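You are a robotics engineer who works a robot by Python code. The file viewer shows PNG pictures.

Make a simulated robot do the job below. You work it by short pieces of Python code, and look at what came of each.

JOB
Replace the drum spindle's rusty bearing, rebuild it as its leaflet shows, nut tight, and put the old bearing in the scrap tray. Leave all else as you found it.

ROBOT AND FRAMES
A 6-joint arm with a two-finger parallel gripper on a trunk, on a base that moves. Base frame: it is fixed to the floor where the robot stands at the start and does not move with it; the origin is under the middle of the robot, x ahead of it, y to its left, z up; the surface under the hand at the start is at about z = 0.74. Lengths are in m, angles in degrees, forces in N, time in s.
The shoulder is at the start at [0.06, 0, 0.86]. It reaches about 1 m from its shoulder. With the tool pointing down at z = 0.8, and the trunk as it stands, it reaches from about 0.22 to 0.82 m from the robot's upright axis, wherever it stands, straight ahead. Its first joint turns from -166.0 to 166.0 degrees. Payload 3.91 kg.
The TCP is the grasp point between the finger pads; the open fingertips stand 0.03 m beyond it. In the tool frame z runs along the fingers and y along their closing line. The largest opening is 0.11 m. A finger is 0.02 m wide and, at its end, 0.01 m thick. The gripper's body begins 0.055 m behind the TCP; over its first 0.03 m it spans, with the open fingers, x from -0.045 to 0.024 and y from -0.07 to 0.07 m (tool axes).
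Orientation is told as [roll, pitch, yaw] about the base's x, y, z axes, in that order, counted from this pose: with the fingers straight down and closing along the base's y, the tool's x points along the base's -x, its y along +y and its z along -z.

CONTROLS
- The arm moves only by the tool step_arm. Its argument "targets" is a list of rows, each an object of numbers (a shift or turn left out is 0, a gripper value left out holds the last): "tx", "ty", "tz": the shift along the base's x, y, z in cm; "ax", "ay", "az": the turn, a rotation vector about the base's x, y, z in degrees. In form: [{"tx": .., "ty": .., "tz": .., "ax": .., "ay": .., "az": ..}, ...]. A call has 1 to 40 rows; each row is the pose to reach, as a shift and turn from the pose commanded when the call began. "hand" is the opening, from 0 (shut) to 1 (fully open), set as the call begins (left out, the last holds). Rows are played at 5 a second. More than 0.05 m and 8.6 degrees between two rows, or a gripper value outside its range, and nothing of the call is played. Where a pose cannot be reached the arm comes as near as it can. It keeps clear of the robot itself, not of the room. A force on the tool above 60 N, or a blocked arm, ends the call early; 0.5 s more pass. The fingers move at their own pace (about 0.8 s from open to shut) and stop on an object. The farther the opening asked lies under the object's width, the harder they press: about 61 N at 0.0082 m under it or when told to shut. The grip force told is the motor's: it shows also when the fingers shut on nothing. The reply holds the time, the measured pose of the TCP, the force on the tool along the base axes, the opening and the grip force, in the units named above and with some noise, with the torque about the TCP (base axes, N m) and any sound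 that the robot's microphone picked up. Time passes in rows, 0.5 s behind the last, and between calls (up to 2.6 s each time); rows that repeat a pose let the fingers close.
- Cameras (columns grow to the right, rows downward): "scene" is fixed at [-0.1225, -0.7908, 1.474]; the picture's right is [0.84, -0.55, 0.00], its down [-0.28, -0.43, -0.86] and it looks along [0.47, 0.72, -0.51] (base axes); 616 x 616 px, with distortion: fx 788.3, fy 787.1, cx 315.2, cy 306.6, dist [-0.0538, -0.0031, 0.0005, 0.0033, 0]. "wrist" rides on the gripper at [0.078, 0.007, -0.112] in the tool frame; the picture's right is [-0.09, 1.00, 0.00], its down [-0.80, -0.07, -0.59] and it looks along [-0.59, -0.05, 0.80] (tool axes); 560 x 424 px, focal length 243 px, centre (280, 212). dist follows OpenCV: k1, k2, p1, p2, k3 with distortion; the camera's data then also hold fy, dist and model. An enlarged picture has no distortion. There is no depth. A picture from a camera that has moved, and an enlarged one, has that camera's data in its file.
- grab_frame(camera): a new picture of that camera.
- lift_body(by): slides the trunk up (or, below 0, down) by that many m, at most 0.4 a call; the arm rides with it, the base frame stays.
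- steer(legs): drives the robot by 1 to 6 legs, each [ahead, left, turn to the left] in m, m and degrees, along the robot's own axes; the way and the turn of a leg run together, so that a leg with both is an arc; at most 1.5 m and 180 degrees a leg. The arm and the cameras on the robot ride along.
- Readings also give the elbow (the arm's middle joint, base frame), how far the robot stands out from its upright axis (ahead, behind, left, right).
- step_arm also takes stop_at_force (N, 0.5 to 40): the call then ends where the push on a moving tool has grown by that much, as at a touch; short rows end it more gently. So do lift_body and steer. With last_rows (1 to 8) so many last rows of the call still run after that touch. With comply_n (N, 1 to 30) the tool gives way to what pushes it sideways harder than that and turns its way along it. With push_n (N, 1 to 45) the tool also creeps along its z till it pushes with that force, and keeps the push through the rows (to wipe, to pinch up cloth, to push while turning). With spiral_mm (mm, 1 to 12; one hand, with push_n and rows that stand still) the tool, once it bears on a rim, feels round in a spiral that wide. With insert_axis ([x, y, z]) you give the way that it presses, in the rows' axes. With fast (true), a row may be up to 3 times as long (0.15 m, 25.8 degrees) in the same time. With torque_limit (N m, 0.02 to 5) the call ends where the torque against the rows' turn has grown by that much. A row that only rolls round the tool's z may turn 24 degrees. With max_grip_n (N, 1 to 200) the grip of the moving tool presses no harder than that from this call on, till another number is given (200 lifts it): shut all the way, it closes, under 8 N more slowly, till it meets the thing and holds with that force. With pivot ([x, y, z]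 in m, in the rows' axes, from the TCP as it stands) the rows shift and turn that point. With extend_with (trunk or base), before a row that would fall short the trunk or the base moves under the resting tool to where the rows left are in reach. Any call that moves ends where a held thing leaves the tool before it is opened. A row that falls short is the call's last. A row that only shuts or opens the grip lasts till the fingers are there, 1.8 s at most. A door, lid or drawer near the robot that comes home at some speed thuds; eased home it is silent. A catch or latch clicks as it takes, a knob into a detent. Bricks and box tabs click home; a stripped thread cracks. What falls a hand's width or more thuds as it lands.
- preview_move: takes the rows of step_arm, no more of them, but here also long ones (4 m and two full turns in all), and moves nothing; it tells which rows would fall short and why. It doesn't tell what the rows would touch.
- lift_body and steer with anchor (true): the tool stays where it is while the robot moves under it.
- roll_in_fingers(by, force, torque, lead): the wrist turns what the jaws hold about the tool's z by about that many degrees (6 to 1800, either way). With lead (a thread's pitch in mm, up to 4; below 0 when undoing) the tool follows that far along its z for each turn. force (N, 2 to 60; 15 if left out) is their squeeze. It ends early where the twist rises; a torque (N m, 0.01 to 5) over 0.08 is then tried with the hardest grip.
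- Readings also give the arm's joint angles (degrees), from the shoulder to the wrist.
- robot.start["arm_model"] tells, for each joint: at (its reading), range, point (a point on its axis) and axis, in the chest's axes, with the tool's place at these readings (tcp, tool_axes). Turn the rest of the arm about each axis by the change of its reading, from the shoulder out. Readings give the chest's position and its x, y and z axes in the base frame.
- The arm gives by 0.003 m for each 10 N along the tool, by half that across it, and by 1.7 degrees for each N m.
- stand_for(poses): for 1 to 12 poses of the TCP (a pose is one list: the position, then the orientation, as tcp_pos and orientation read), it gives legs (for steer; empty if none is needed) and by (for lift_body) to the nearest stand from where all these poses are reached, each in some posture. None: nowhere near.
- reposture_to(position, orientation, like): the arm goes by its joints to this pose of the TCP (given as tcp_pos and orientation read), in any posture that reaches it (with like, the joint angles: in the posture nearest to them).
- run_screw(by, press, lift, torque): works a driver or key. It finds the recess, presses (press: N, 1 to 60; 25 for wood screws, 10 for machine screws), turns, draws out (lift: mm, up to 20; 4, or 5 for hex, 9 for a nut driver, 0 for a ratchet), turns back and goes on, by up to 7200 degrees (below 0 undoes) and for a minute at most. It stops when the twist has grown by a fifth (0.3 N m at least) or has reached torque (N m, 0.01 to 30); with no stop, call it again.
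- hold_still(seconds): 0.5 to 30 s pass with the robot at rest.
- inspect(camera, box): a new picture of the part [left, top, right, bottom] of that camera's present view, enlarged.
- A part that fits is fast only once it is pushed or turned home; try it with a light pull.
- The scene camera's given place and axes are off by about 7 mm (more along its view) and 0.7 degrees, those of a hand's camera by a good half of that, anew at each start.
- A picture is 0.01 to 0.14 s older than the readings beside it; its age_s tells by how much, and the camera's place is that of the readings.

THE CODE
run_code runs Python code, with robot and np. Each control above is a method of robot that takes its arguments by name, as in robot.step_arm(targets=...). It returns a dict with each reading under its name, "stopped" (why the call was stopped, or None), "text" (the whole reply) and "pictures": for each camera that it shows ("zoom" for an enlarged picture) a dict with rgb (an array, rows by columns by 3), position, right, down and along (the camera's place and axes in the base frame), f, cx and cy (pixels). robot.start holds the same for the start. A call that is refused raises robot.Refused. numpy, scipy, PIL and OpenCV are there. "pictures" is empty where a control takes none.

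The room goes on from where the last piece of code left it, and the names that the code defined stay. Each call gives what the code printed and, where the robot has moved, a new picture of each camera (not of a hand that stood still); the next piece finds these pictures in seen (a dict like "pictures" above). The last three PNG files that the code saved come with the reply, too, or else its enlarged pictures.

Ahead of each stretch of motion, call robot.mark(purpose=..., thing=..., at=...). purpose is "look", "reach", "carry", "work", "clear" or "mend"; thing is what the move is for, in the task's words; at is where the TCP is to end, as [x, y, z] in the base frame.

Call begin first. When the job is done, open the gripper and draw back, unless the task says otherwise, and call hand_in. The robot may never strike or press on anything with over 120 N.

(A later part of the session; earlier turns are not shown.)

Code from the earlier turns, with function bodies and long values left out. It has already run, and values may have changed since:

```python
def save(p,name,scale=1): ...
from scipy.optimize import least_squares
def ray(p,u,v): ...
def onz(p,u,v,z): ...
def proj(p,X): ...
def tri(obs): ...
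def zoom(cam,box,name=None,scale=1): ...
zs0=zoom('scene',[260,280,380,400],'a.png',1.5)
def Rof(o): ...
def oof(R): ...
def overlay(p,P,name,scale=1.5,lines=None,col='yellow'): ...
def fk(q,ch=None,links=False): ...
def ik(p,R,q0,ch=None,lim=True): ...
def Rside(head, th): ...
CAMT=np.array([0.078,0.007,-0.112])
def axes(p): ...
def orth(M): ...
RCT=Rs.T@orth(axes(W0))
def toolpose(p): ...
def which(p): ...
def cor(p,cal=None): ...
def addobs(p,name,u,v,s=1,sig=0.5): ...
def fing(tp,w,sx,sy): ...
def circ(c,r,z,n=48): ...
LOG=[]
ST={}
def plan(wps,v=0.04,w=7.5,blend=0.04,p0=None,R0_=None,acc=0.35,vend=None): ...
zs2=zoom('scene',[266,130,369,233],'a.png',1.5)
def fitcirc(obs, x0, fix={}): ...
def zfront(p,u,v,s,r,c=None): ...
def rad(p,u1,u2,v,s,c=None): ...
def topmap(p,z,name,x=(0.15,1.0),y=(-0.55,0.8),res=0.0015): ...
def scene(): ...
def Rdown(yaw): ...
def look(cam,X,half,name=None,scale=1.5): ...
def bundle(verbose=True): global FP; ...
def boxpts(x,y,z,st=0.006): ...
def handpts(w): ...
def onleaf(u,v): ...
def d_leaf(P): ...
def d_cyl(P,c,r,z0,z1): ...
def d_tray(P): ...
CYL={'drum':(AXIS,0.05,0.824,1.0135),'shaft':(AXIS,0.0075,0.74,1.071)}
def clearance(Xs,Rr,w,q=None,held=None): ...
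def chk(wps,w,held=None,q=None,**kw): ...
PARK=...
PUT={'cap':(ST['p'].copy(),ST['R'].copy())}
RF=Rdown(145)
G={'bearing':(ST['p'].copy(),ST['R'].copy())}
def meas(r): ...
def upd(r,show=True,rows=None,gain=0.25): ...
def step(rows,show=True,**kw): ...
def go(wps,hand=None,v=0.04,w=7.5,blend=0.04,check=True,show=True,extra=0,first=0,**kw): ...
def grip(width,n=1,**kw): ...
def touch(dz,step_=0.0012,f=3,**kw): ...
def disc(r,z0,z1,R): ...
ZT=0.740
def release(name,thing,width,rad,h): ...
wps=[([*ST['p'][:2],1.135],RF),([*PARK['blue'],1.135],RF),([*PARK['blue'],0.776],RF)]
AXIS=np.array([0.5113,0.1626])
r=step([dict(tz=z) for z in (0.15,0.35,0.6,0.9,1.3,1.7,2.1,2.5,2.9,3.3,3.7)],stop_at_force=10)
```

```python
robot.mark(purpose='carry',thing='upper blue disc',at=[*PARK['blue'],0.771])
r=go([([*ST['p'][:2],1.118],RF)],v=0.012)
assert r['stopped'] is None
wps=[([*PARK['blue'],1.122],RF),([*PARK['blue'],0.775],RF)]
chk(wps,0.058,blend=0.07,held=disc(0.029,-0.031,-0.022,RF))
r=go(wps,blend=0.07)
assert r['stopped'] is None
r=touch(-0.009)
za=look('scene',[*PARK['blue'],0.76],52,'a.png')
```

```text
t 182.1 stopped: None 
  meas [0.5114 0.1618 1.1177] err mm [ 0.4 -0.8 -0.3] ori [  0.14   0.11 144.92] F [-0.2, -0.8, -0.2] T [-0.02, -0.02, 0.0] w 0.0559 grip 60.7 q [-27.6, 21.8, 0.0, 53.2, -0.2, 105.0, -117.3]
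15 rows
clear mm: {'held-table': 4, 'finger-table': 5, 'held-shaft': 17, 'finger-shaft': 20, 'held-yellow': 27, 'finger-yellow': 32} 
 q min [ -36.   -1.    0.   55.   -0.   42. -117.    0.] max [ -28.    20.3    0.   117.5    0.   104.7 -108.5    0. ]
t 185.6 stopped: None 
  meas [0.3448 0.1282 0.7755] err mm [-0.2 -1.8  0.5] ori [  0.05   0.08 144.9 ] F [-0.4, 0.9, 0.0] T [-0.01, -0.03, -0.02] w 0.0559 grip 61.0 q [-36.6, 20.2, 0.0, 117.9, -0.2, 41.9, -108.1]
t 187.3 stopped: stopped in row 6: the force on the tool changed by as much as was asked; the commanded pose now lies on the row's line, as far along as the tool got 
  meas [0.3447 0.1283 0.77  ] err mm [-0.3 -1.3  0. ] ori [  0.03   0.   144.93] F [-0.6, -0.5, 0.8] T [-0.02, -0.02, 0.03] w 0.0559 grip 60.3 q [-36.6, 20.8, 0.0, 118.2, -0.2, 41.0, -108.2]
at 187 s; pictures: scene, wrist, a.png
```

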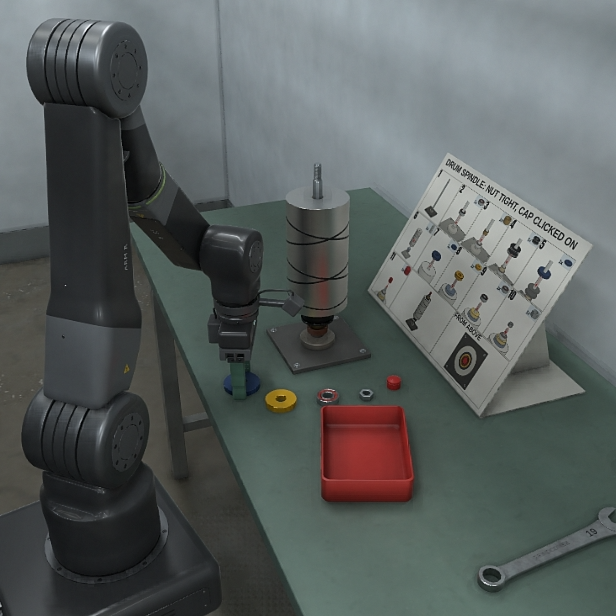

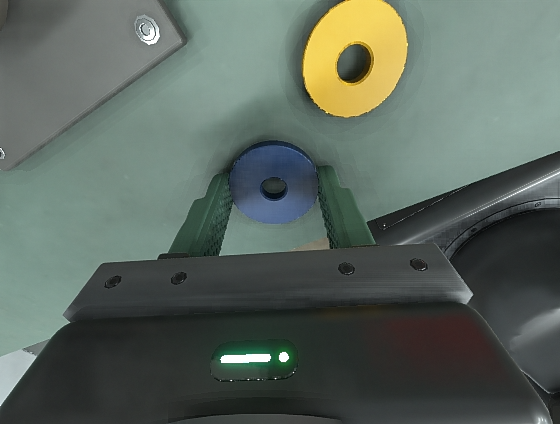

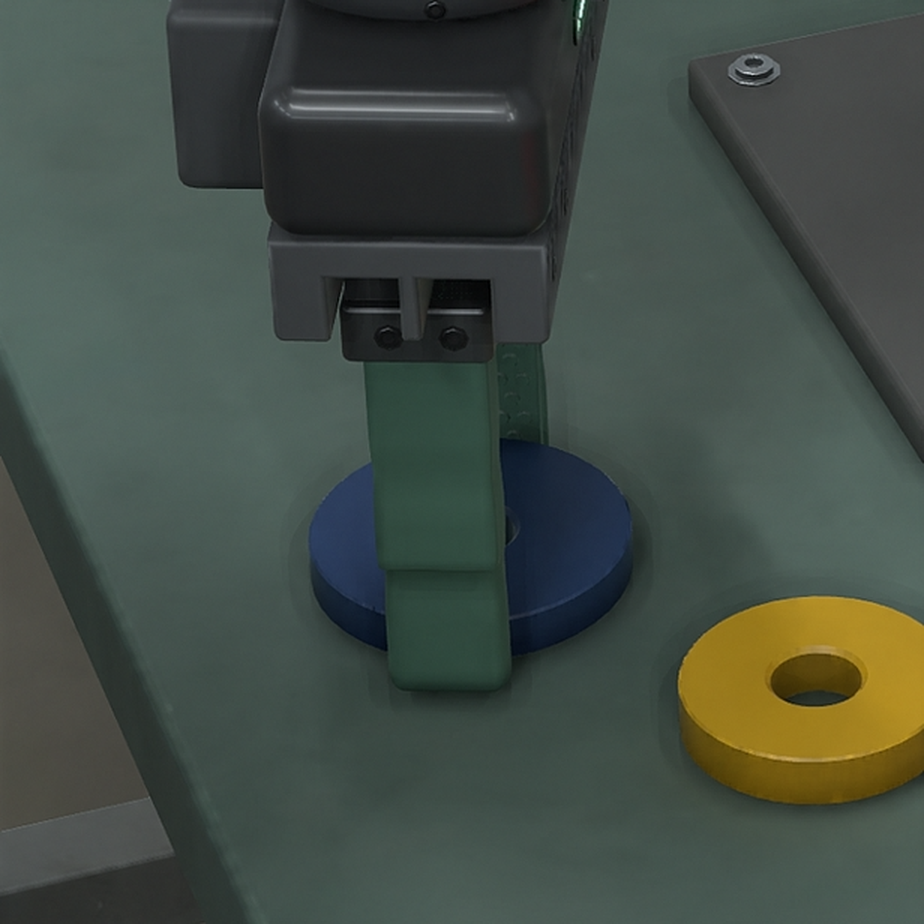

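```python
HD=-35
def hvec(h): return np.array([np.cos(np.radians(h)),np.sin(np.radians(h)),0])
def drumpose(xy,z,head=HD,back=0):
    R=Rside(head,30);return np.r_[xy,z]-0.017*R[:,2]-back*hvec(head),R
CYL['drum']=(AXIS,0.05,0.826,1.015);CYL['shaft']=(AXIS,0.0075,0.74,1.072)
CYL['blue']=(ST['p'][:2].copy(),0.029,ZT,ZT+0.009)
ZD=0.982
wps=[(ST['p']+[0,0,0.07],RF),(np.array([0.37,0.215,0.97]),Rside(HD,50)),drumpose(AXIS,ZD,back=0.075)]
qs=chk(wps,0.11,blend=[0.04,0.06])
p1,R1=drumpose(AXIS,ZD,back=0.075)
qs=chk([drumpose(AXIS,ZD)],0.11,q=qs[-1,:7],p0=p1,R0_=R1)
p2,R2=drumpose(AXIS,ZD)
PARK['drum']=np.array([0.585,0.41])
d0=CYL.pop('drum')
held=(np.vstack([circ((0,0),0.05,z,16) for z in np.linspace(0.826-ZD,1.015-ZD,8)])+0.017*R2[:,2])@R2
qs=chk([drumpose(AXIS,ZD+0.262)],0.1,q=qs[-1,:7],p0=p2,R0_=R2)
p3,R3=drumpose(AXIS,ZD+0.262)
qs=chk([drumpose(PARK['drum'],ZD+0.265,-12),drumpose(PARK['drum'],ZD-0.08,-12)],0.1,q=qs[-1,:7],p0=p3,R0_=R3,held=held,blend=0.12)
CYL['drum']=d0
```

```text
12 rows
clear mm: {'finger-table': 13, 'finger-blue': 26, 'finger-drum': 30, 'finger-yellow': 32} 
 q min [ -61.    8.    0.  105.  -63.   44. -109.    0.] max [-36.4  19.1   0.  117.1   0.   76.3 -59.3   0. ]
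4 rows
clear mm: {'finger-drum': 5, 'body-drum': 12, 'wrist-drum': 40, 'body-shaft': 43} 
 q min [-56.  18.   0. 104. -68.  67. -63.   0.] max [-46.3  19.2   0.  105.1 -63.8  74.8 -60.    0. ]
9 rows
clear mm: {'finger-shaft': 43, 'body-shaft': 43} 
 q min [ -48.   12.    0.   68.  -67.   68. -102.    0.] max [-46.5  18.3   0.  102.9 -59.2  88.4 -65.5   0. ]
16 rows
clear mm: {'held-table': 6, 'held-shaft': 17} 
 q min [ -57.   14.    0.   46.  -75.   56. -111.    0.] max [-48.3  43.3   0.   81.2 -55.5  88.1 -66.5   0. ]
at 187 s; pictures: none, as the robot has not moved
```

```python
release('blue','upper blue disc',0.072,0.029,0.009)
wps=[(ST['p']+[0,0,0.07],RF),(np.array([0.37,0.215,0.97]),Rside(HD,50)),drumpose(AXIS,ZD,back=0.075)]
robot.mark(purpose='reach',thing='drum',at=[*drumpose(AXIS,ZD)[0]])
r=go(wps,blend=[0.04,0.06],hand=1.0)
za=look('scene',[0.47,0.19,1.01],80,'a.png');zb=look('wrist',[*AXIS,1.0],130,'b.png',2)
```

```text
t 188.0 stopped: None 
  meas [0.345  0.1286 0.7699] err mm [ 0.1 -0.6 -0.1] ori [  0.03  -0.   144.92] F [0.6, 0.1, 1.1] T [0.0, -0.04, -0.03] w 0.0719 grip 0.0 q [-36.6, 20.8, 0.0, 118.1, -0.2, 41.0, -108.2]
   {'mean force': [-0.09, -0.29, 1.08]}
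t 191.5 stopped: None 
  meas [0.4377 0.2136 0.9917] err mm [-0.1 -0.5  1.2] ori [  0.18  59.97 145.32] F [0.0, 0.0, -0.2] T [0.0, 0.02, -0.01] w 0.1101 grip 0.0 q [-58.1, 18.0, 0.0, 105.4, -63.0, 76.3, -59.2]
at 192 s; pictures: scene, wrist, a.png, b.png
```

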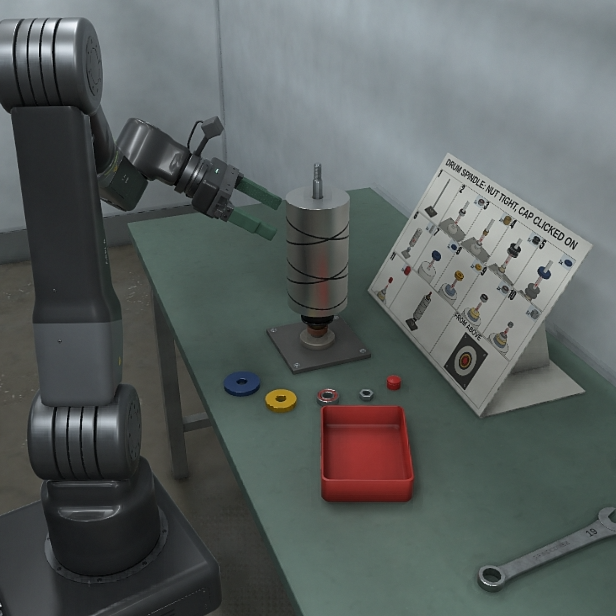

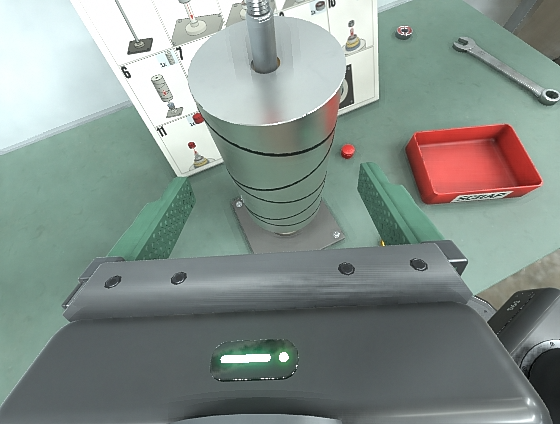

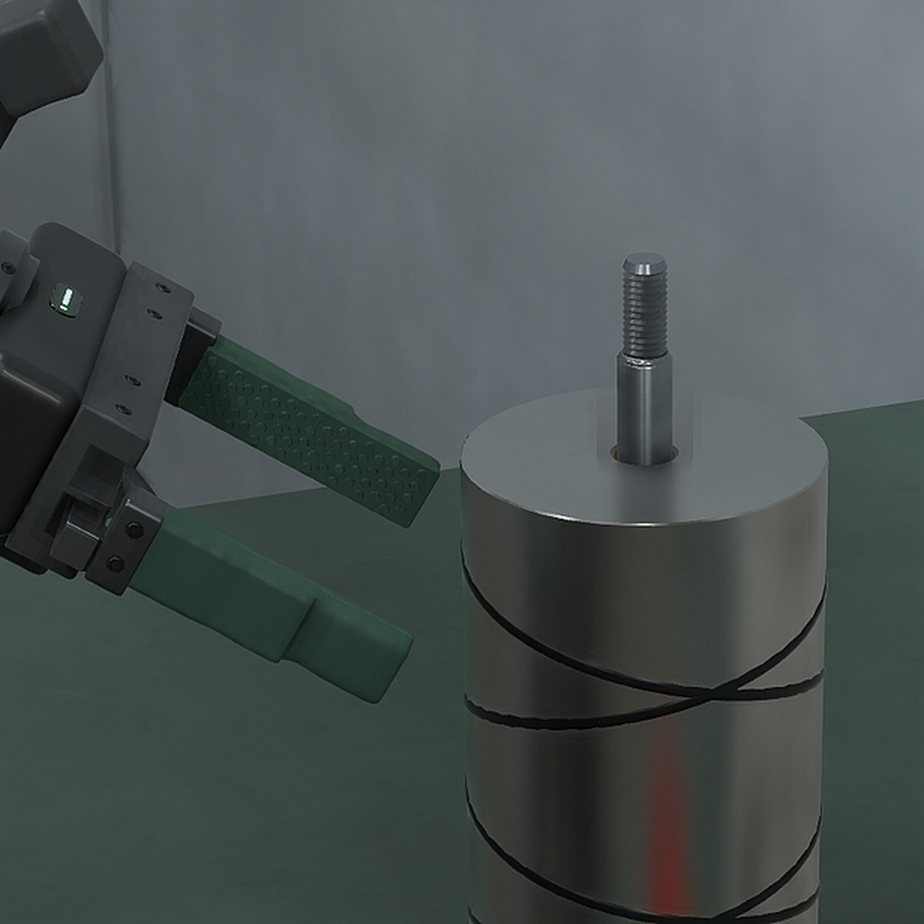

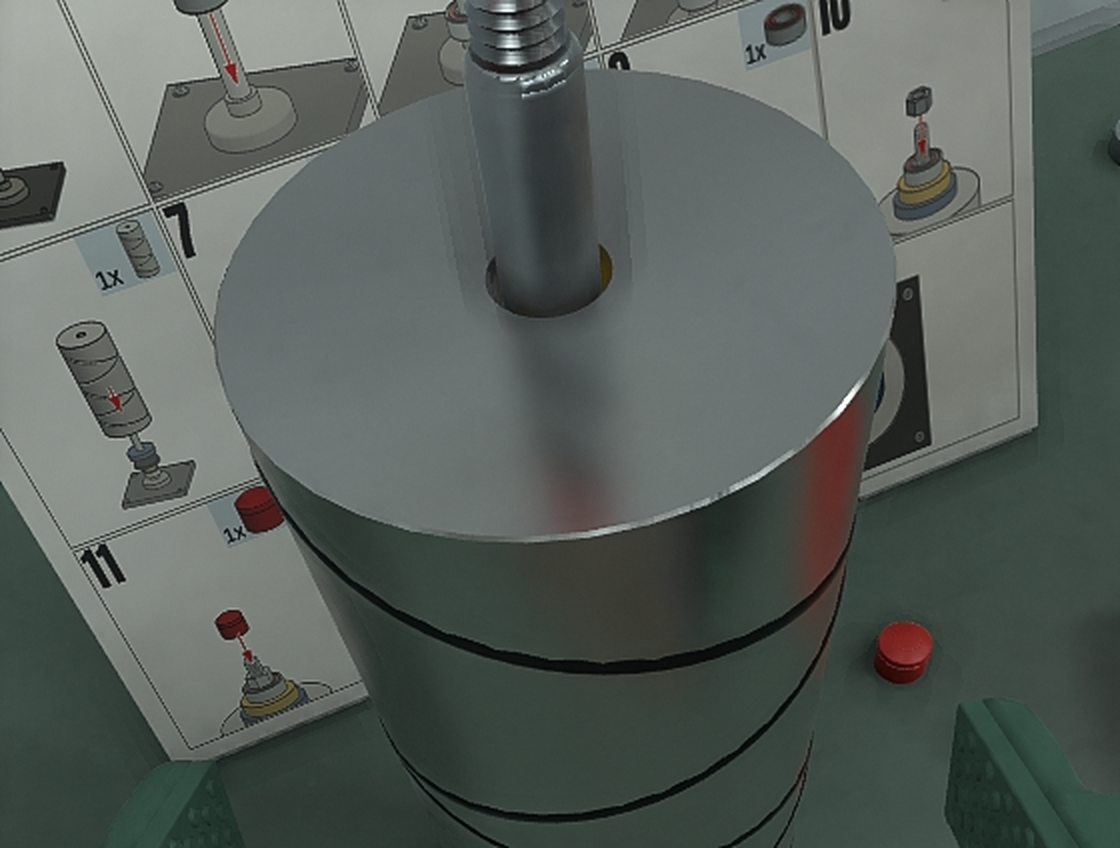

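```python
x,res=fitcirc([(zb,[(215,330),(896,270),(530,542),(620,69),(440,93),(830,147),(300,495),(800,445),(270,205)],2)],[0.511,0.163,1.015,0.05],{3:0.05});print(x,res)
camp,camR=toolpose(zb);print('cam-based tcp',camp,'cmd',ST['p'],'rel axis',x[:3]-camp+ST['p'])
print(proj(cor(za),[ST['m']+ST['mR']@[sx*0.0094,0.0559,0.03] for sx in (1,-1)])*1.5)
print('new bearing',onz(cor(ST['w']),404,30,0.751))
```

```text
[0.5121 0.1626 1.0133 0.05  ] [-0.61  0.22 -0.31  0.43  0.35 -0.03  1.24 -0.61 -0.65]
cam-based tcp [0.4378 0.214  0.991 ] cmd [0.4378 0.2139 0.9908] rel axis [0.512  0.1626 1.0131]
[[418.4049 631.8421]
 [384.4951 687.3735]]
new bearing [ 0.7086 -0.332   0.751 ]
at 192 s; pictures: none, as the robot has not moved
```

```python
AXIS=np.array([0.5115,0.1626])
r=go([drumpose(AXIS,ZD)],v=0.02)
assert r['stopped'] is None and np.linalg.norm(r['wrist_force'])<4
r=grip(0.0,n=2)
G['drum']=(ST['m'].copy(),ST['R'].copy())
za=look('scene',[0.50,0.17,1.0],70,'a.png');zb=look('wrist',[*AXIS,1.015],150,'b.png',2)
```

```text
t 193.1 stopped: None 
  meas [0.4992 0.1706 0.9907] err mm [-0.2 -0.4  0.2] ori [  0.15  60.03 145.31] F [0.0, -0.4, 0.2] T [0.01, -0.01, -0.02] w 0.1101 grip 0.0 q [-46.3, 19.1, 0.0, 104.3, -68.2, 67.4, -63.4]
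t 194.1 stopped: None 
  meas [0.4988 0.1714 0.9908] err mm [-0.6  0.5  0.2] ori [  0.14  60.17 145.28] F [-0.2, 0.5, 1.7] T [0.02, -0.05, 0.0] w 0.099 grip 61.1 q [-46.4, 19.2, 0.0, 104.4, -68.4, 67.4, -63.1]
   {'mean force': [0.27, -0.18, 0.54]}
at 194 s; pictures: scene, wrist, a.png, b.png
```

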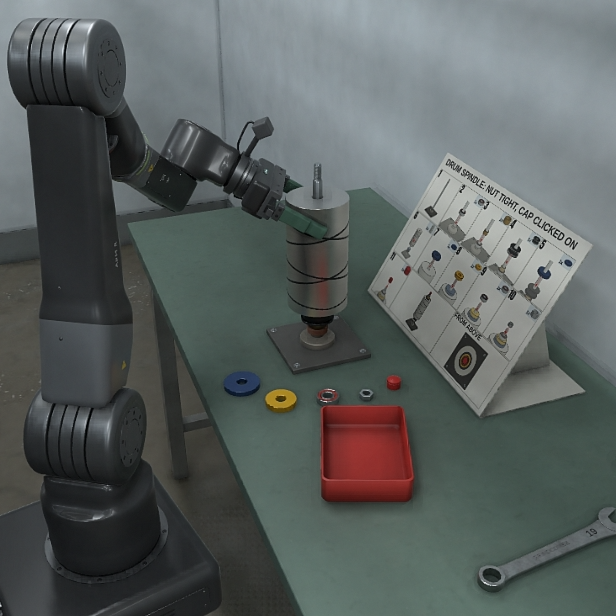

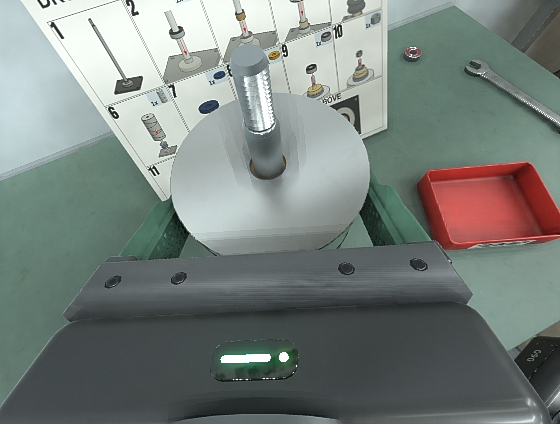

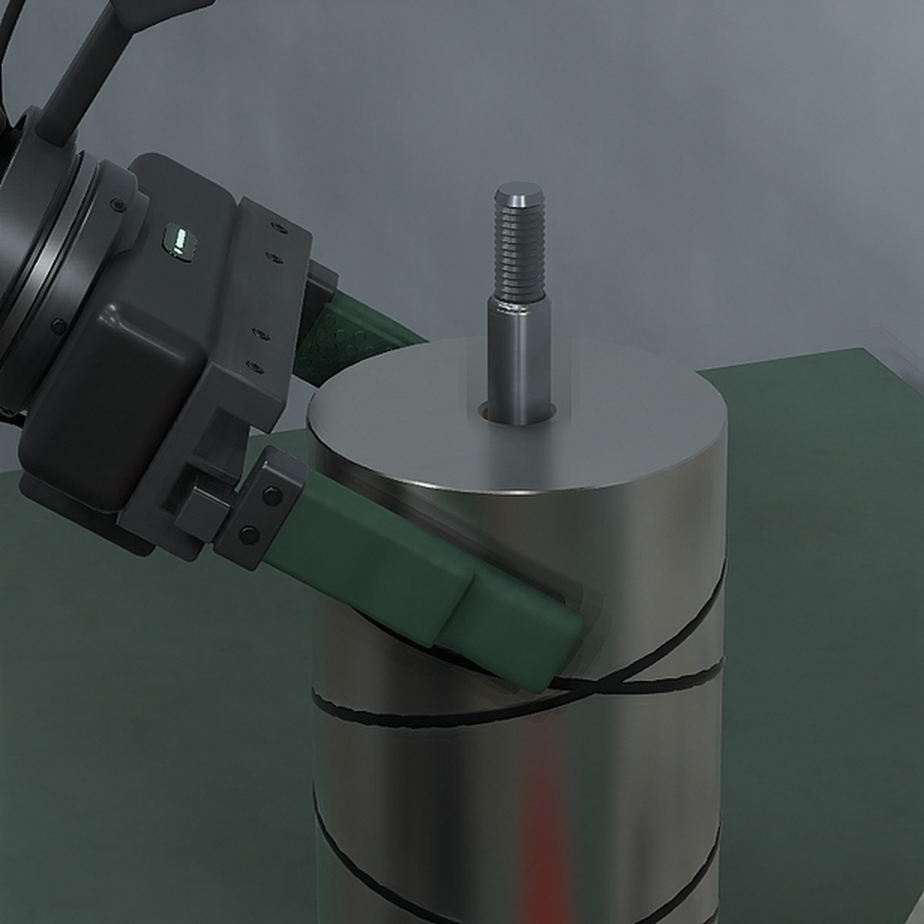

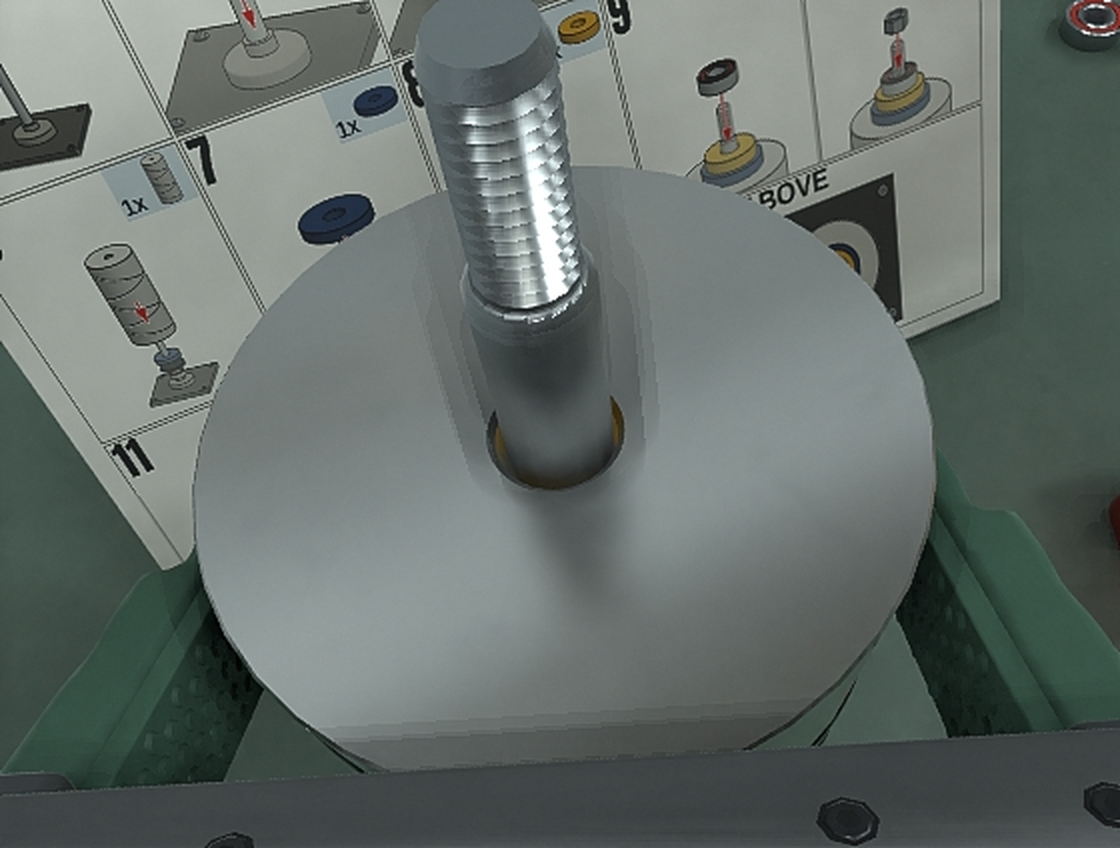

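```python
def slide(dz,f,**kw):
    s=np.sign(dz);L=abs(dz)*100;z=[0.15,0.4,0.8];n=max(1,int(np.ceil((L-0.8)/1.0)));z+=list(np.linspace(0.8,L,n+1)[1:])
    return step([dict(tz=float(s*a)) for a in z],stop_at_force=f,**kw)
robot.mark(purpose='carry',thing='drum',at=[*drumpose(PARK['drum'],ZD-0.086,-12)[0]])
r=slide(0.264,22)
za=look('scene',[*AXIS,1.13],120,'a.png');zb=look('scene',[*AXIS,0.80],52,'b.png')
```

```text
t 206.0 stopped: None 
  meas [0.5002 0.1719 1.2548] err mm [1.  0.8 0.1] ori [ -0.07  60.15 145.12] F [0.3, -0.7, -13.9] T [0.09, 0.14, 0.02] w 0.099 grip 61.1 q [-47.8, 12.5, 0.0, 67.9, -59.4, 88.5, -101.9]
at 206 s; pictures: scene, wrist, a.png, b.png
```

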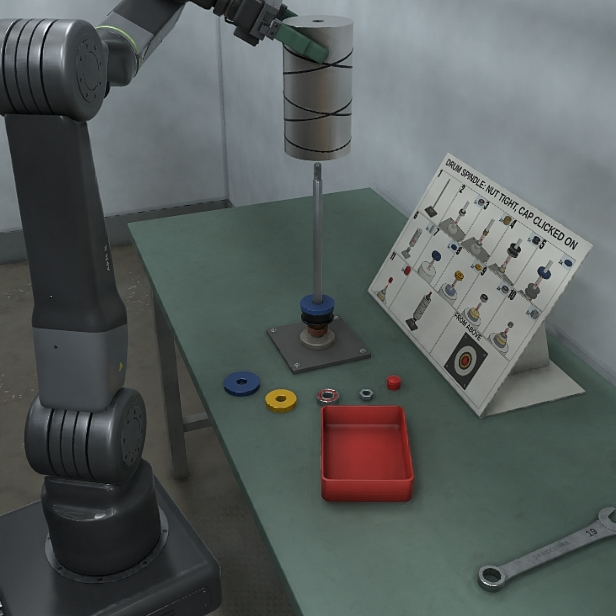

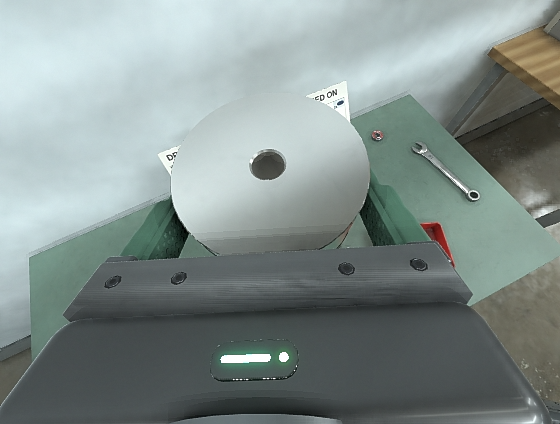

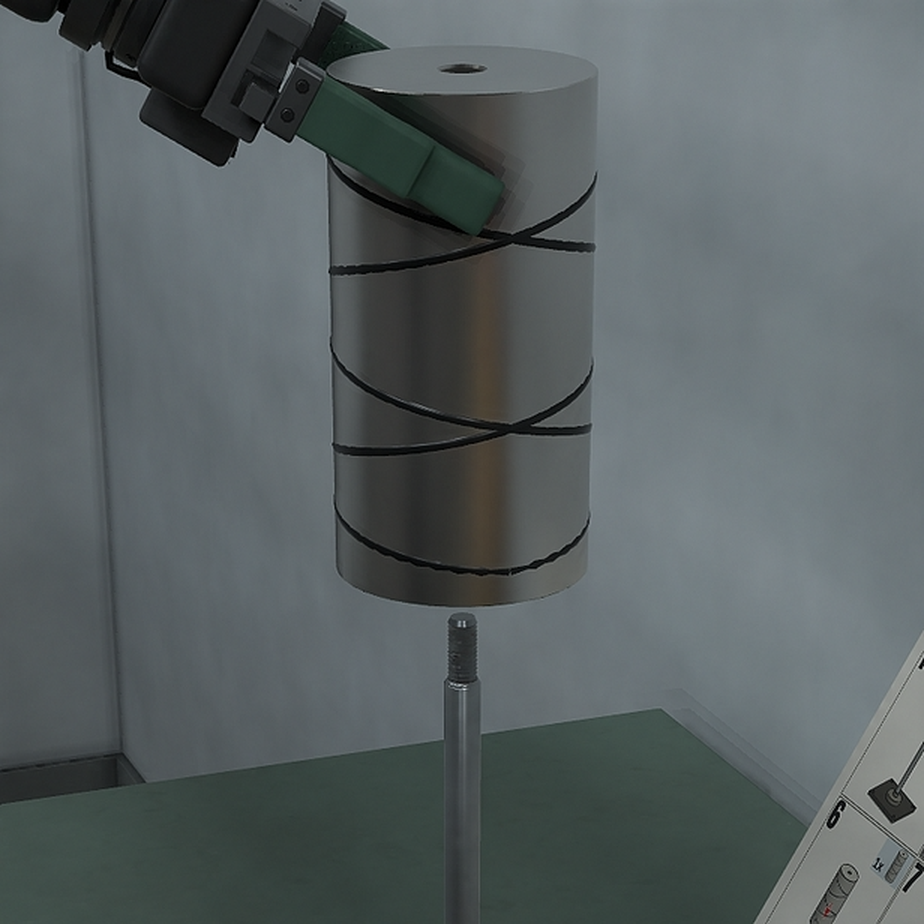

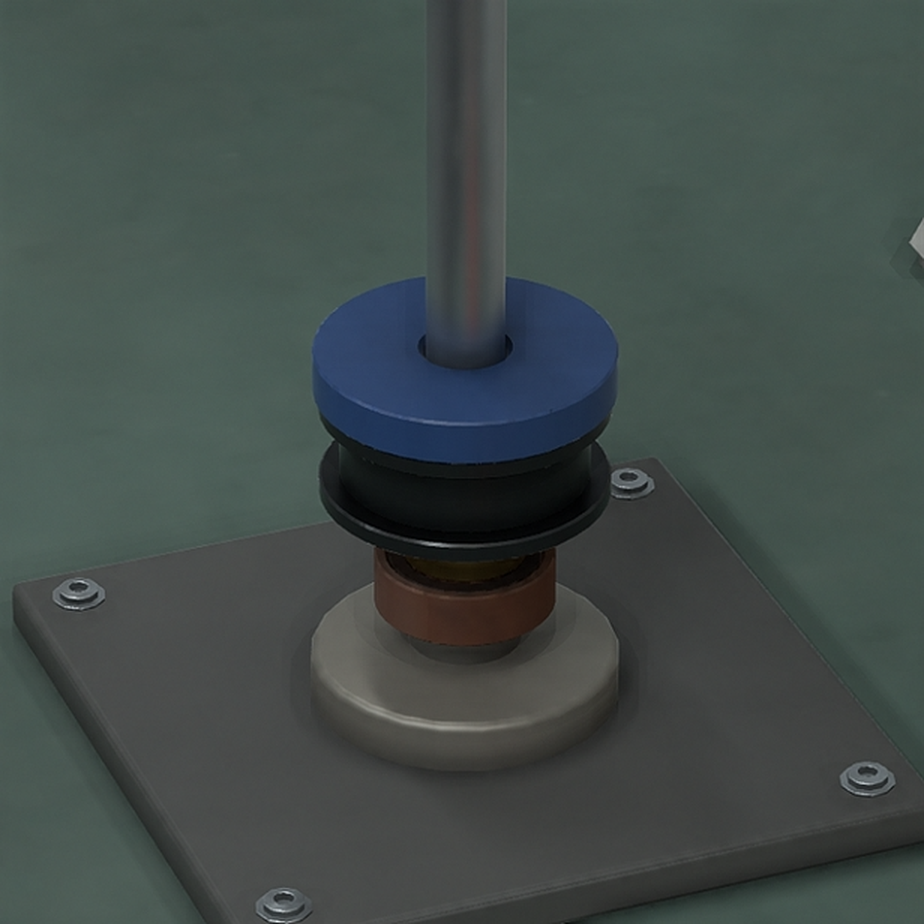

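```python
DRUM_REF=dict(p=ST['p'].copy(),R=ST['R'].copy(),m=ST['m'].copy(),za=za,w=ST['w'])
zlow=zb
del CYL['drum'];CYL['stack']=(AXIS,0.029,0.74,0.826)
wps=[drumpose(PARK['drum'],ZD+0.266,-15),drumpose(PARK['drum'],ZD-0.086+0.007,-12)]
chk(wps,0.1,held=held,blend=0.11,v=0.03,w=4)
r=go(wps,blend=0.11,v=0.03,w=4)
assert r['stopped'] is None
za=look('scene',[*PARK['drum'],0.84],90,'a.png')
```

```text
Traceback (most recent call last):
  File "code46", line 6, in <module>
    chk(wps,0.1,held=held,blend=0.11,v=0.03,w=4)
    ~~~^^^^^^^^^^^^^^^^^^^^^^^^^^^^^^^^^^^^^^^^^
TypeError: chk() got multiple values for argument 'w'
at 206 s; pictures: none, as the robot has not moved
```

```python
chk(wps,0.1,held=held,blend=0.11,v=0.03)
r=go(wps,blend=0.11,v=0.03,w=4)
assert r['stopped'] is None
za=look('scene',[*PARK['drum'],0.84],90,'a.png')
```

```text
21 rows
clear mm: {'held-table': 7, 'held-shaft': 19} 
 q min [ -57.   14.    0.   43.  -75.   56. -111.    0.] max [-48.2  43.2   0.   81.2 -56.2  88.5 -66.7   0. ]
t 211.4 stopped: None 
  meas [0.5713 0.4151 0.9108] err mm [ 0.7  2.  -0.7] ori [  0.13  60.14 168.21] F [0.1, 0.2, -14.3] T [0.03, 0.17, 0.0] w 0.099 grip 60.1 q [-55.1, 43.0, 0.0, 81.7, -74.9, 55.9, -66.1]
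at 211 s; pictures: scene, wrist, a.png
```

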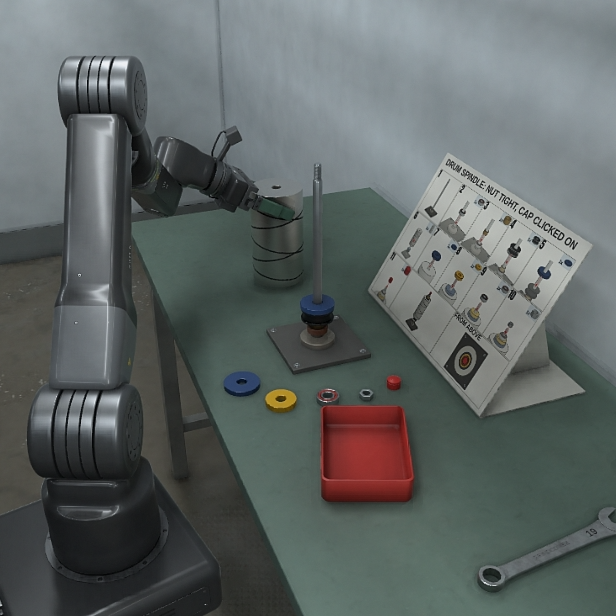

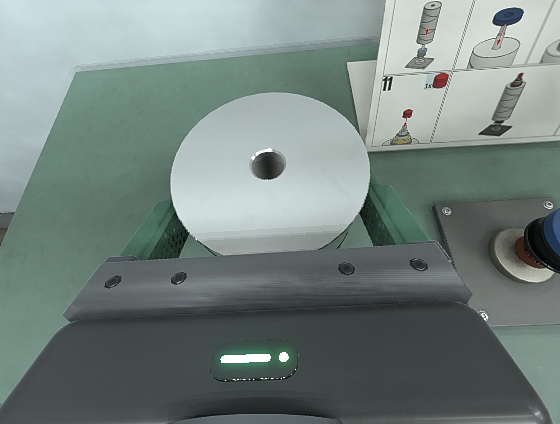

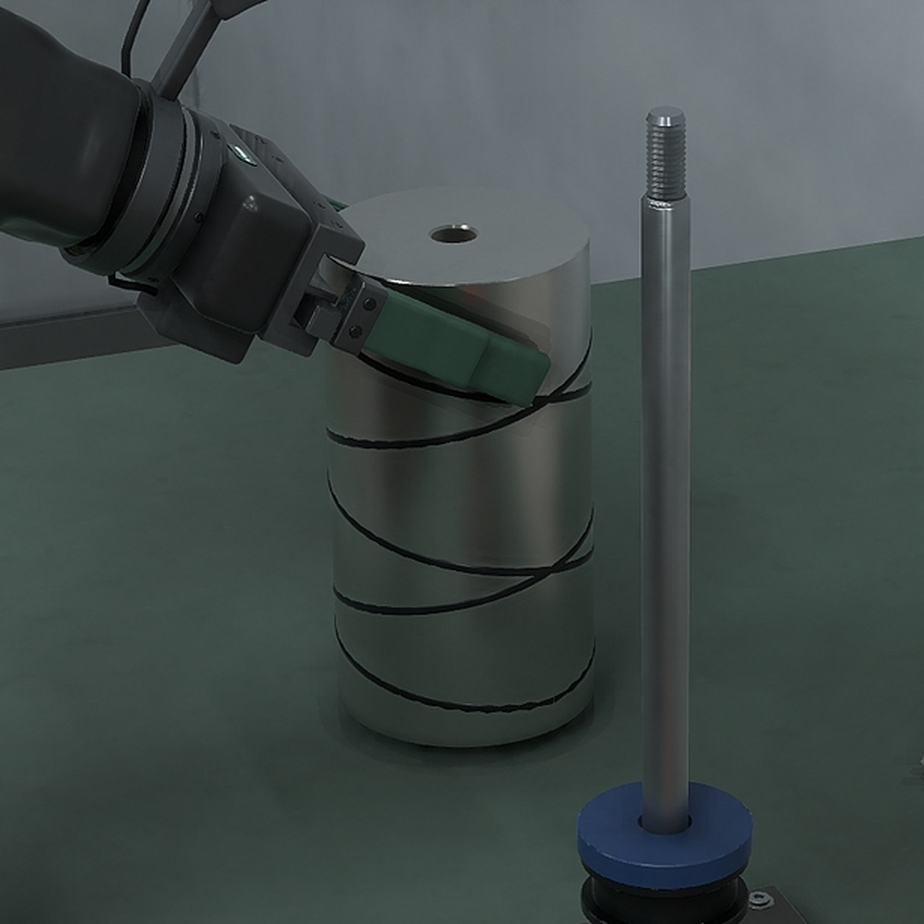

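```python
r=touch(-0.014,step_=0.0012,f=11)
for n,u1,u2,v,vt,vb in [('blue',312.5,619,355,424,464),('pulley flange',318.5,611,478,543,558),('pulley core',340,591,470,477,532),('rusty',373,556,575,597,645),('boss',311,620,660,727,772),('shaft',427,506,200,200,200)]:
    D,off=rad(zlow,u1,u2,v,1.5);print(n,'dia',round(D,4),'off',round(off,4),'top',round(zfront(zlow,466,vt,1.5,D/2),4),'bot',round(zfront(zlow,466,vb,1.5,D/2),4))
print('top flange bottom',zfront(zlow,466,477,1.5,0.028))
print('drum bottom',zfront(zs0,443,285,1.5,0.05),'drum top',zfront(zs2,464,714,1.5,0.05))
```

```text
t 214.0 stopped: stopped in row 11: the force on the tool changed by as much as was asked; the commanded pose now lies on the row's line, as far along as the tool got 
  meas [0.5713 0.4135 0.905 ] err mm [0.7 0.4 0. ] ori [  0.07  60.12 168.22] F [1.3, 0.6, -9.7] T [0.14, 0.11, -0.03] w 0.099 grip 61.0 q [-54.9, 43.5, 0.0, 82.1, -75.7, 55.5, -64.9]
blue dia 0.0581 off 0.0001 top 0.8246 bot 0.816
pulley flange dia 0.056 off -0.0 top 0.7981 bot 0.7948
pulley core dia 0.048 off 0.0001 top 0.8102 bot 0.7981
rusty dia 0.0353 off -0.0 top 0.7798 bot 0.769
boss dia 0.0601 off 0.0002 top 0.7583 bot 0.7481
shaft dia 0.0148 off 0.0001 top 0.8602 bot 0.8602
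top flange bottom 0.8125230872512753
drum bottom 0.8249528040558232 drum top 1.0135046373351448
at 214 s; pictures: scene, wrist
```

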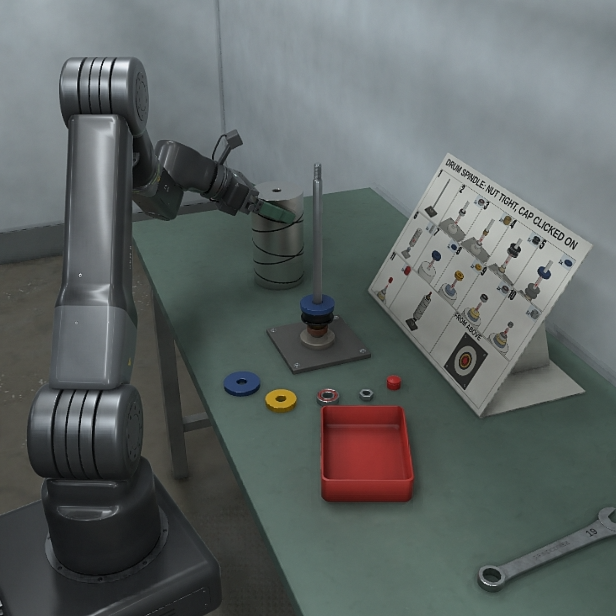

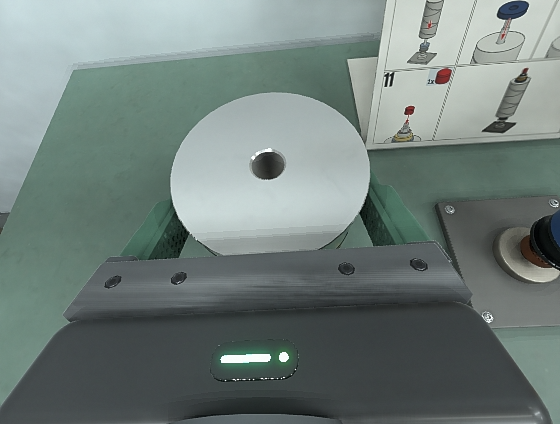

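```python
TH=35
def sidepose(xy,zc,head=HD,e=0.0025,back=0,th=TH):
    # zc: height of the fingers' lowest corner
    R=Rside(head,th);c=np.r_[xy,zc]+(e-back)*hvec(head)
    return c-R@np.array([-0.0095,0,0.03]),R
release('drum','drum',0.11,0.05,0.19)
dxy=(PUT['drum'][0]+0.017*PUT['drum'][1][:,2])[:2];CYL['drum']=(dxy,0.05,ZT,ZT+0.19)
wps=[(ST['p']-0.095*hvec(-12),ST['R']),sidepose(AXIS,0.855,back=0.085),sidepose(AXIS,0.8177+0.012,back=0.03)]
qs=chk(wps,0.11,blend=[0.025,0.04],v=[0.025,0.04,0.03])
```

```text
t 215.2 stopped: None 
  meas [0.5711 0.4142 0.9045] err mm [ 0.3  1.  -0.5] ori [  0.03  60.16 168.07] F [-0.5, 0.0, -0.6] T [-0.01, -0.02, -0.02] w 0.1099 grip 0.1 q [-54.9, 43.7, 0.0, 81.9, -75.7, 55.4, -65.0]
   {'mean force': [-0.1, 0.04, -1.7]}
13 rows
clear mm: {'finger-drum': 5, 'body-drum': 23, 'finger-stack': 32} 
 q min [-64.  28.   0.  83. -75.  56. -65.   0.] max [-48.9  43.2   0.  113.3 -64.1  65.9 -43.3   0. ]
at 215 s; pictures: scene, wrist
```

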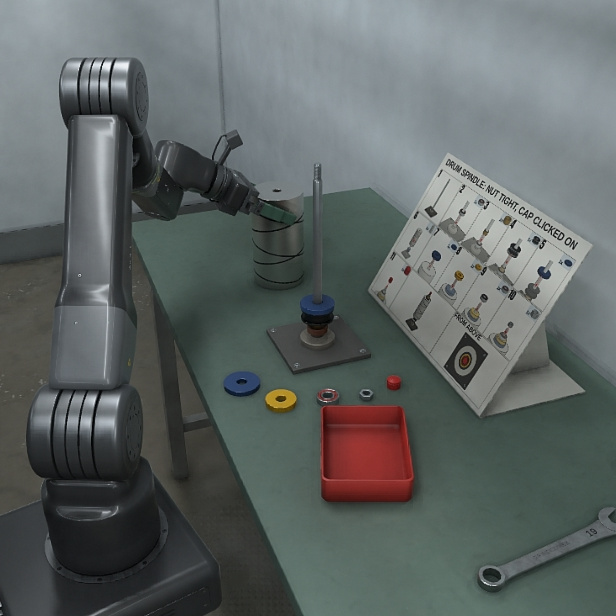

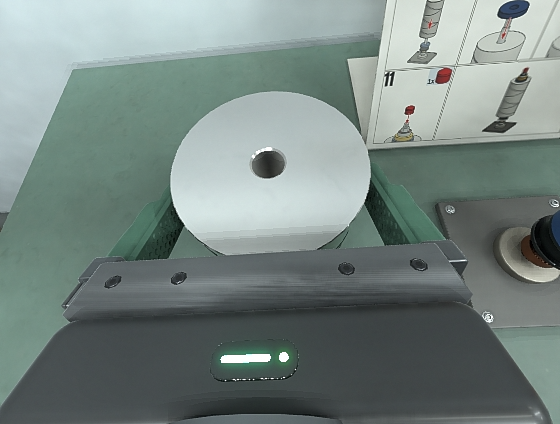

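```python
wps=[(ST['p']-0.12*hvec(-12),ST['R']),sidepose(AXIS,0.85,back=0.085),sidepose(AXIS,0.8177+0.010,back=0.03)]
robot.mark(purpose='reach',thing='lower blue disc',at=[*sidepose(AXIS,0.8177)[0]])
r=go(wps,blend=[0.025,0.04],v=[0.022,0.04,0.03])
za=look('scene',[0.50,0.17,0.82],60,'a.png');zb=look('wrist',[*AXIS,0.825],90,'b.png',2)
```

```text
t 218.4 stopped: None 
  meas [0.4725 0.188  0.8518] err mm [-0.8 -1.4 -0.9] ori [ -0.31  55.1  144.73] F [0.6, -0.1, -0.8] T [-0.01, 0.0, -0.03] w 0.1099 grip 0.0 q [-48.8, 30.8, 0.0, 114.0, -72.7, 58.8, -41.9]
at 218 s; pictures: scene, wrist, a.png, b.png
```

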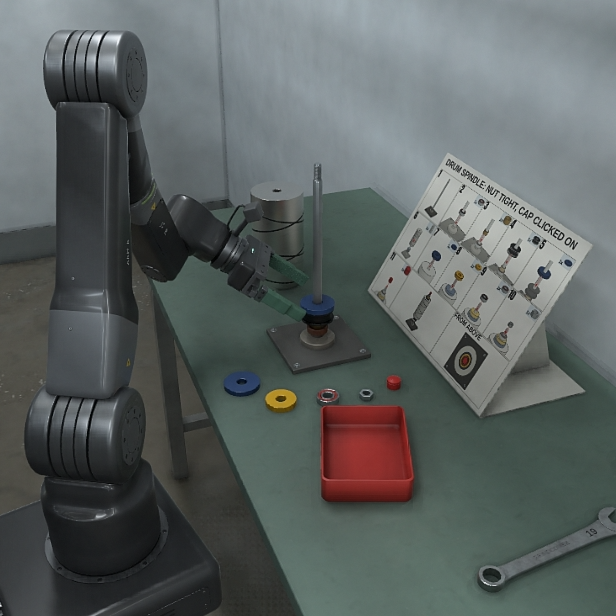

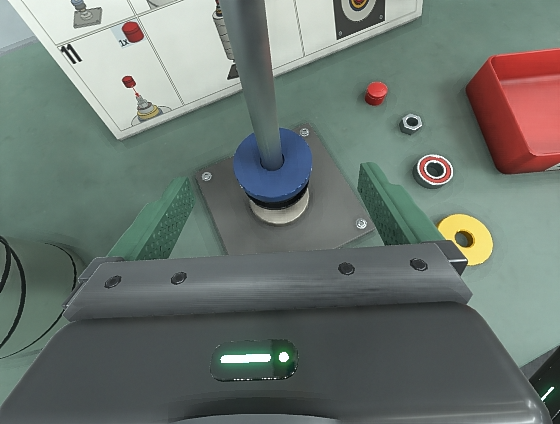

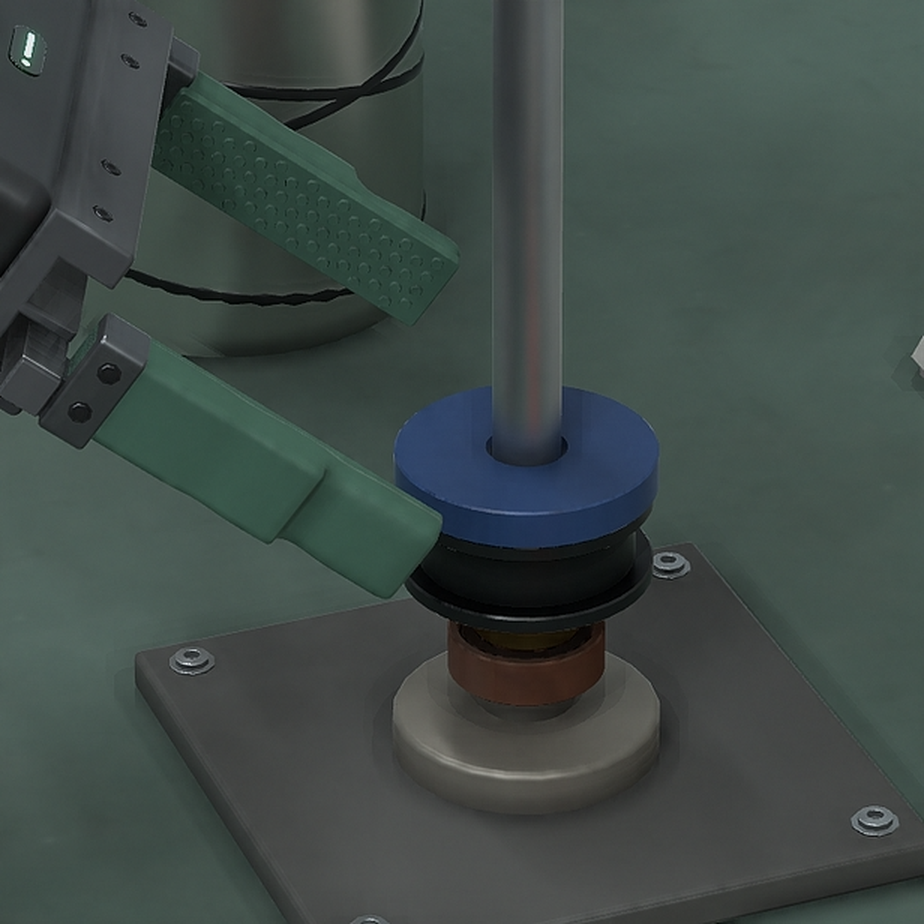

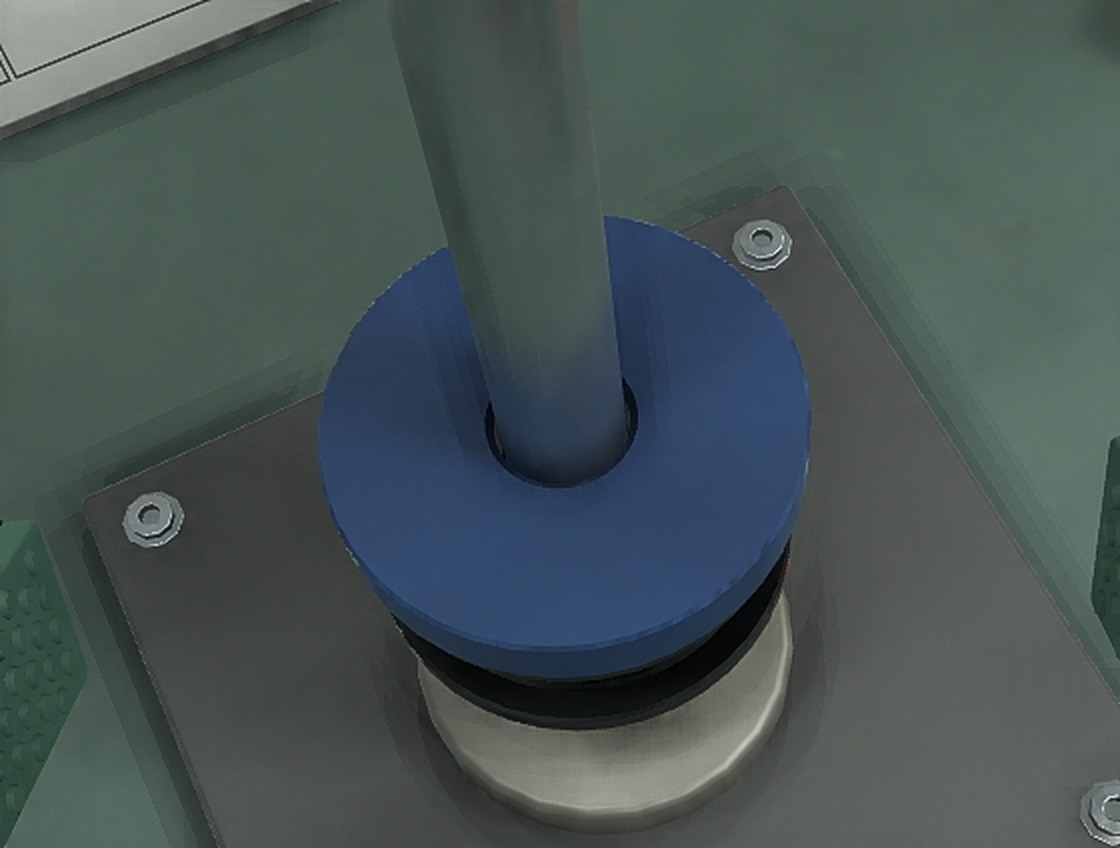

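```python
from scipy.ndimage import map_coordinates, gaussian_filter
def atpose(p,tp=None,R=None):
    # the wrist picture, placed at the tracked tool pose instead of its noisy own one
    tp=ST['p'] if tp is None else tp;R=ST['mR'] if R is None else R
    q=dict(p);q['position']=tp+R@CAMT;q['right'],q['down'],q['along']=(R@RCT).T;return q
def edgefit(p,x0,fix={3:None},rng=0.0015,name=None,skip=None,it=3):
    img=gaussian_filter(np.asarray(p['rgb']).astype(float),(0.8,0.8,0));pc=cor(p);x=np.array(x0,float)
    fix={k:(x[k] if v is None else v) for k,v in fix.items()};free=[i for i in range(4) if i not in fix]
    for k_ in range(it):
        C=proj(pc,circ(x,x[3],x[2],120))[:-1];T=np.roll(C,-1,0)-np.roll(C,1,0);N=np.stack([T[:,1],-T[:,0]],1);N/=np.linalg.norm(N,axis=1)[:,None]
        pxm=pc['f']/np.linalg.norm(x[:3]-pc['position']);L=max(rng*pxm/(1+k_),2.5);t=np.arange(-L,L+.01,.25)
        S=C[:,None]+t[None,:,None]*N[:,None]
        V=np.stack([map_coordinates(img[...,c],[S[...,1]-.5,S[...,0]-.5],order=1,mode='nearest') for c in range(3)],-1)
        Gd=np.linalg.norm(np.gradient(V,axis=1),axis=-1)*4;j=Gd.argmax(1);E=S[np.arange(len(C)),j];g=Gd.max(1)
        ok=(g>2.5)&(j>0)&(j<len(t)-1)&(E[:,0]>2)&(E[:,1]>2)&(E[:,0]<img.shape[1]-2)&(E[:,1]<img.shape[0]-2)
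        if skip is not None:
            ang=np.arange(120)*3
            for a,b in skip: ok&=~(((ang-a)%360)<=((b-a)%360))
        def f(y):
            xx=x.copy();xx[free]=y
            return (((proj(pc,circ(xx,xx[3],xx[2],120))[:-1]-E)*N).sum(1)/pxm*1000)[ok]
        s_=least_squares(f,x[free],x_scale=0.001,loss='cauchy',f_scale=0.15,diff_step=1e-5);x[free]=s_.x
    if name: overlay(pc,None,name,2,lines=[circ(x,x[3],x[2])])
    return x,int((np.abs(s_.fun)<0.25).sum())
xb,n=edgefit(atpose(zb,ST['m']),[*AXIS,0.825,0.029],rng=0.003,name='a.png',skip=[(80,210)]);print(xb,n)
print(fitcirc([(atpose(zb,ST['m']),[(319,440),(811,415),(560,649),(450,248),(606,216),(740,262),(380,580),(730,585)],2)],[*AXIS,0.825,0.029],{3:0.029}))
print(proj(cor(za),[ST['m']+ST['mR']@[sx*0.0094,-0.0559,0.03] for sx in (-1,1)])*1.5,'seen (412,325),(458,262)')
print(proj(cor(za),[[*AXIS,0.8246]])*1.5)
```

```text
[0.5111 0.1625 0.8263 0.029 ] 53
(array([0.5117, 0.1618, 0.8255, 0.029 ]), array([ 0.28, -0.18,  0.02, -0.38, -0.25,  0.59, -0.04, -0.12]))
[[412.216  316.3216]
 [459.5275 256.8456]] seen (412,325),(458,262)
[[526.8888 446.6251]]
at 218 s; pictures: a.png
```

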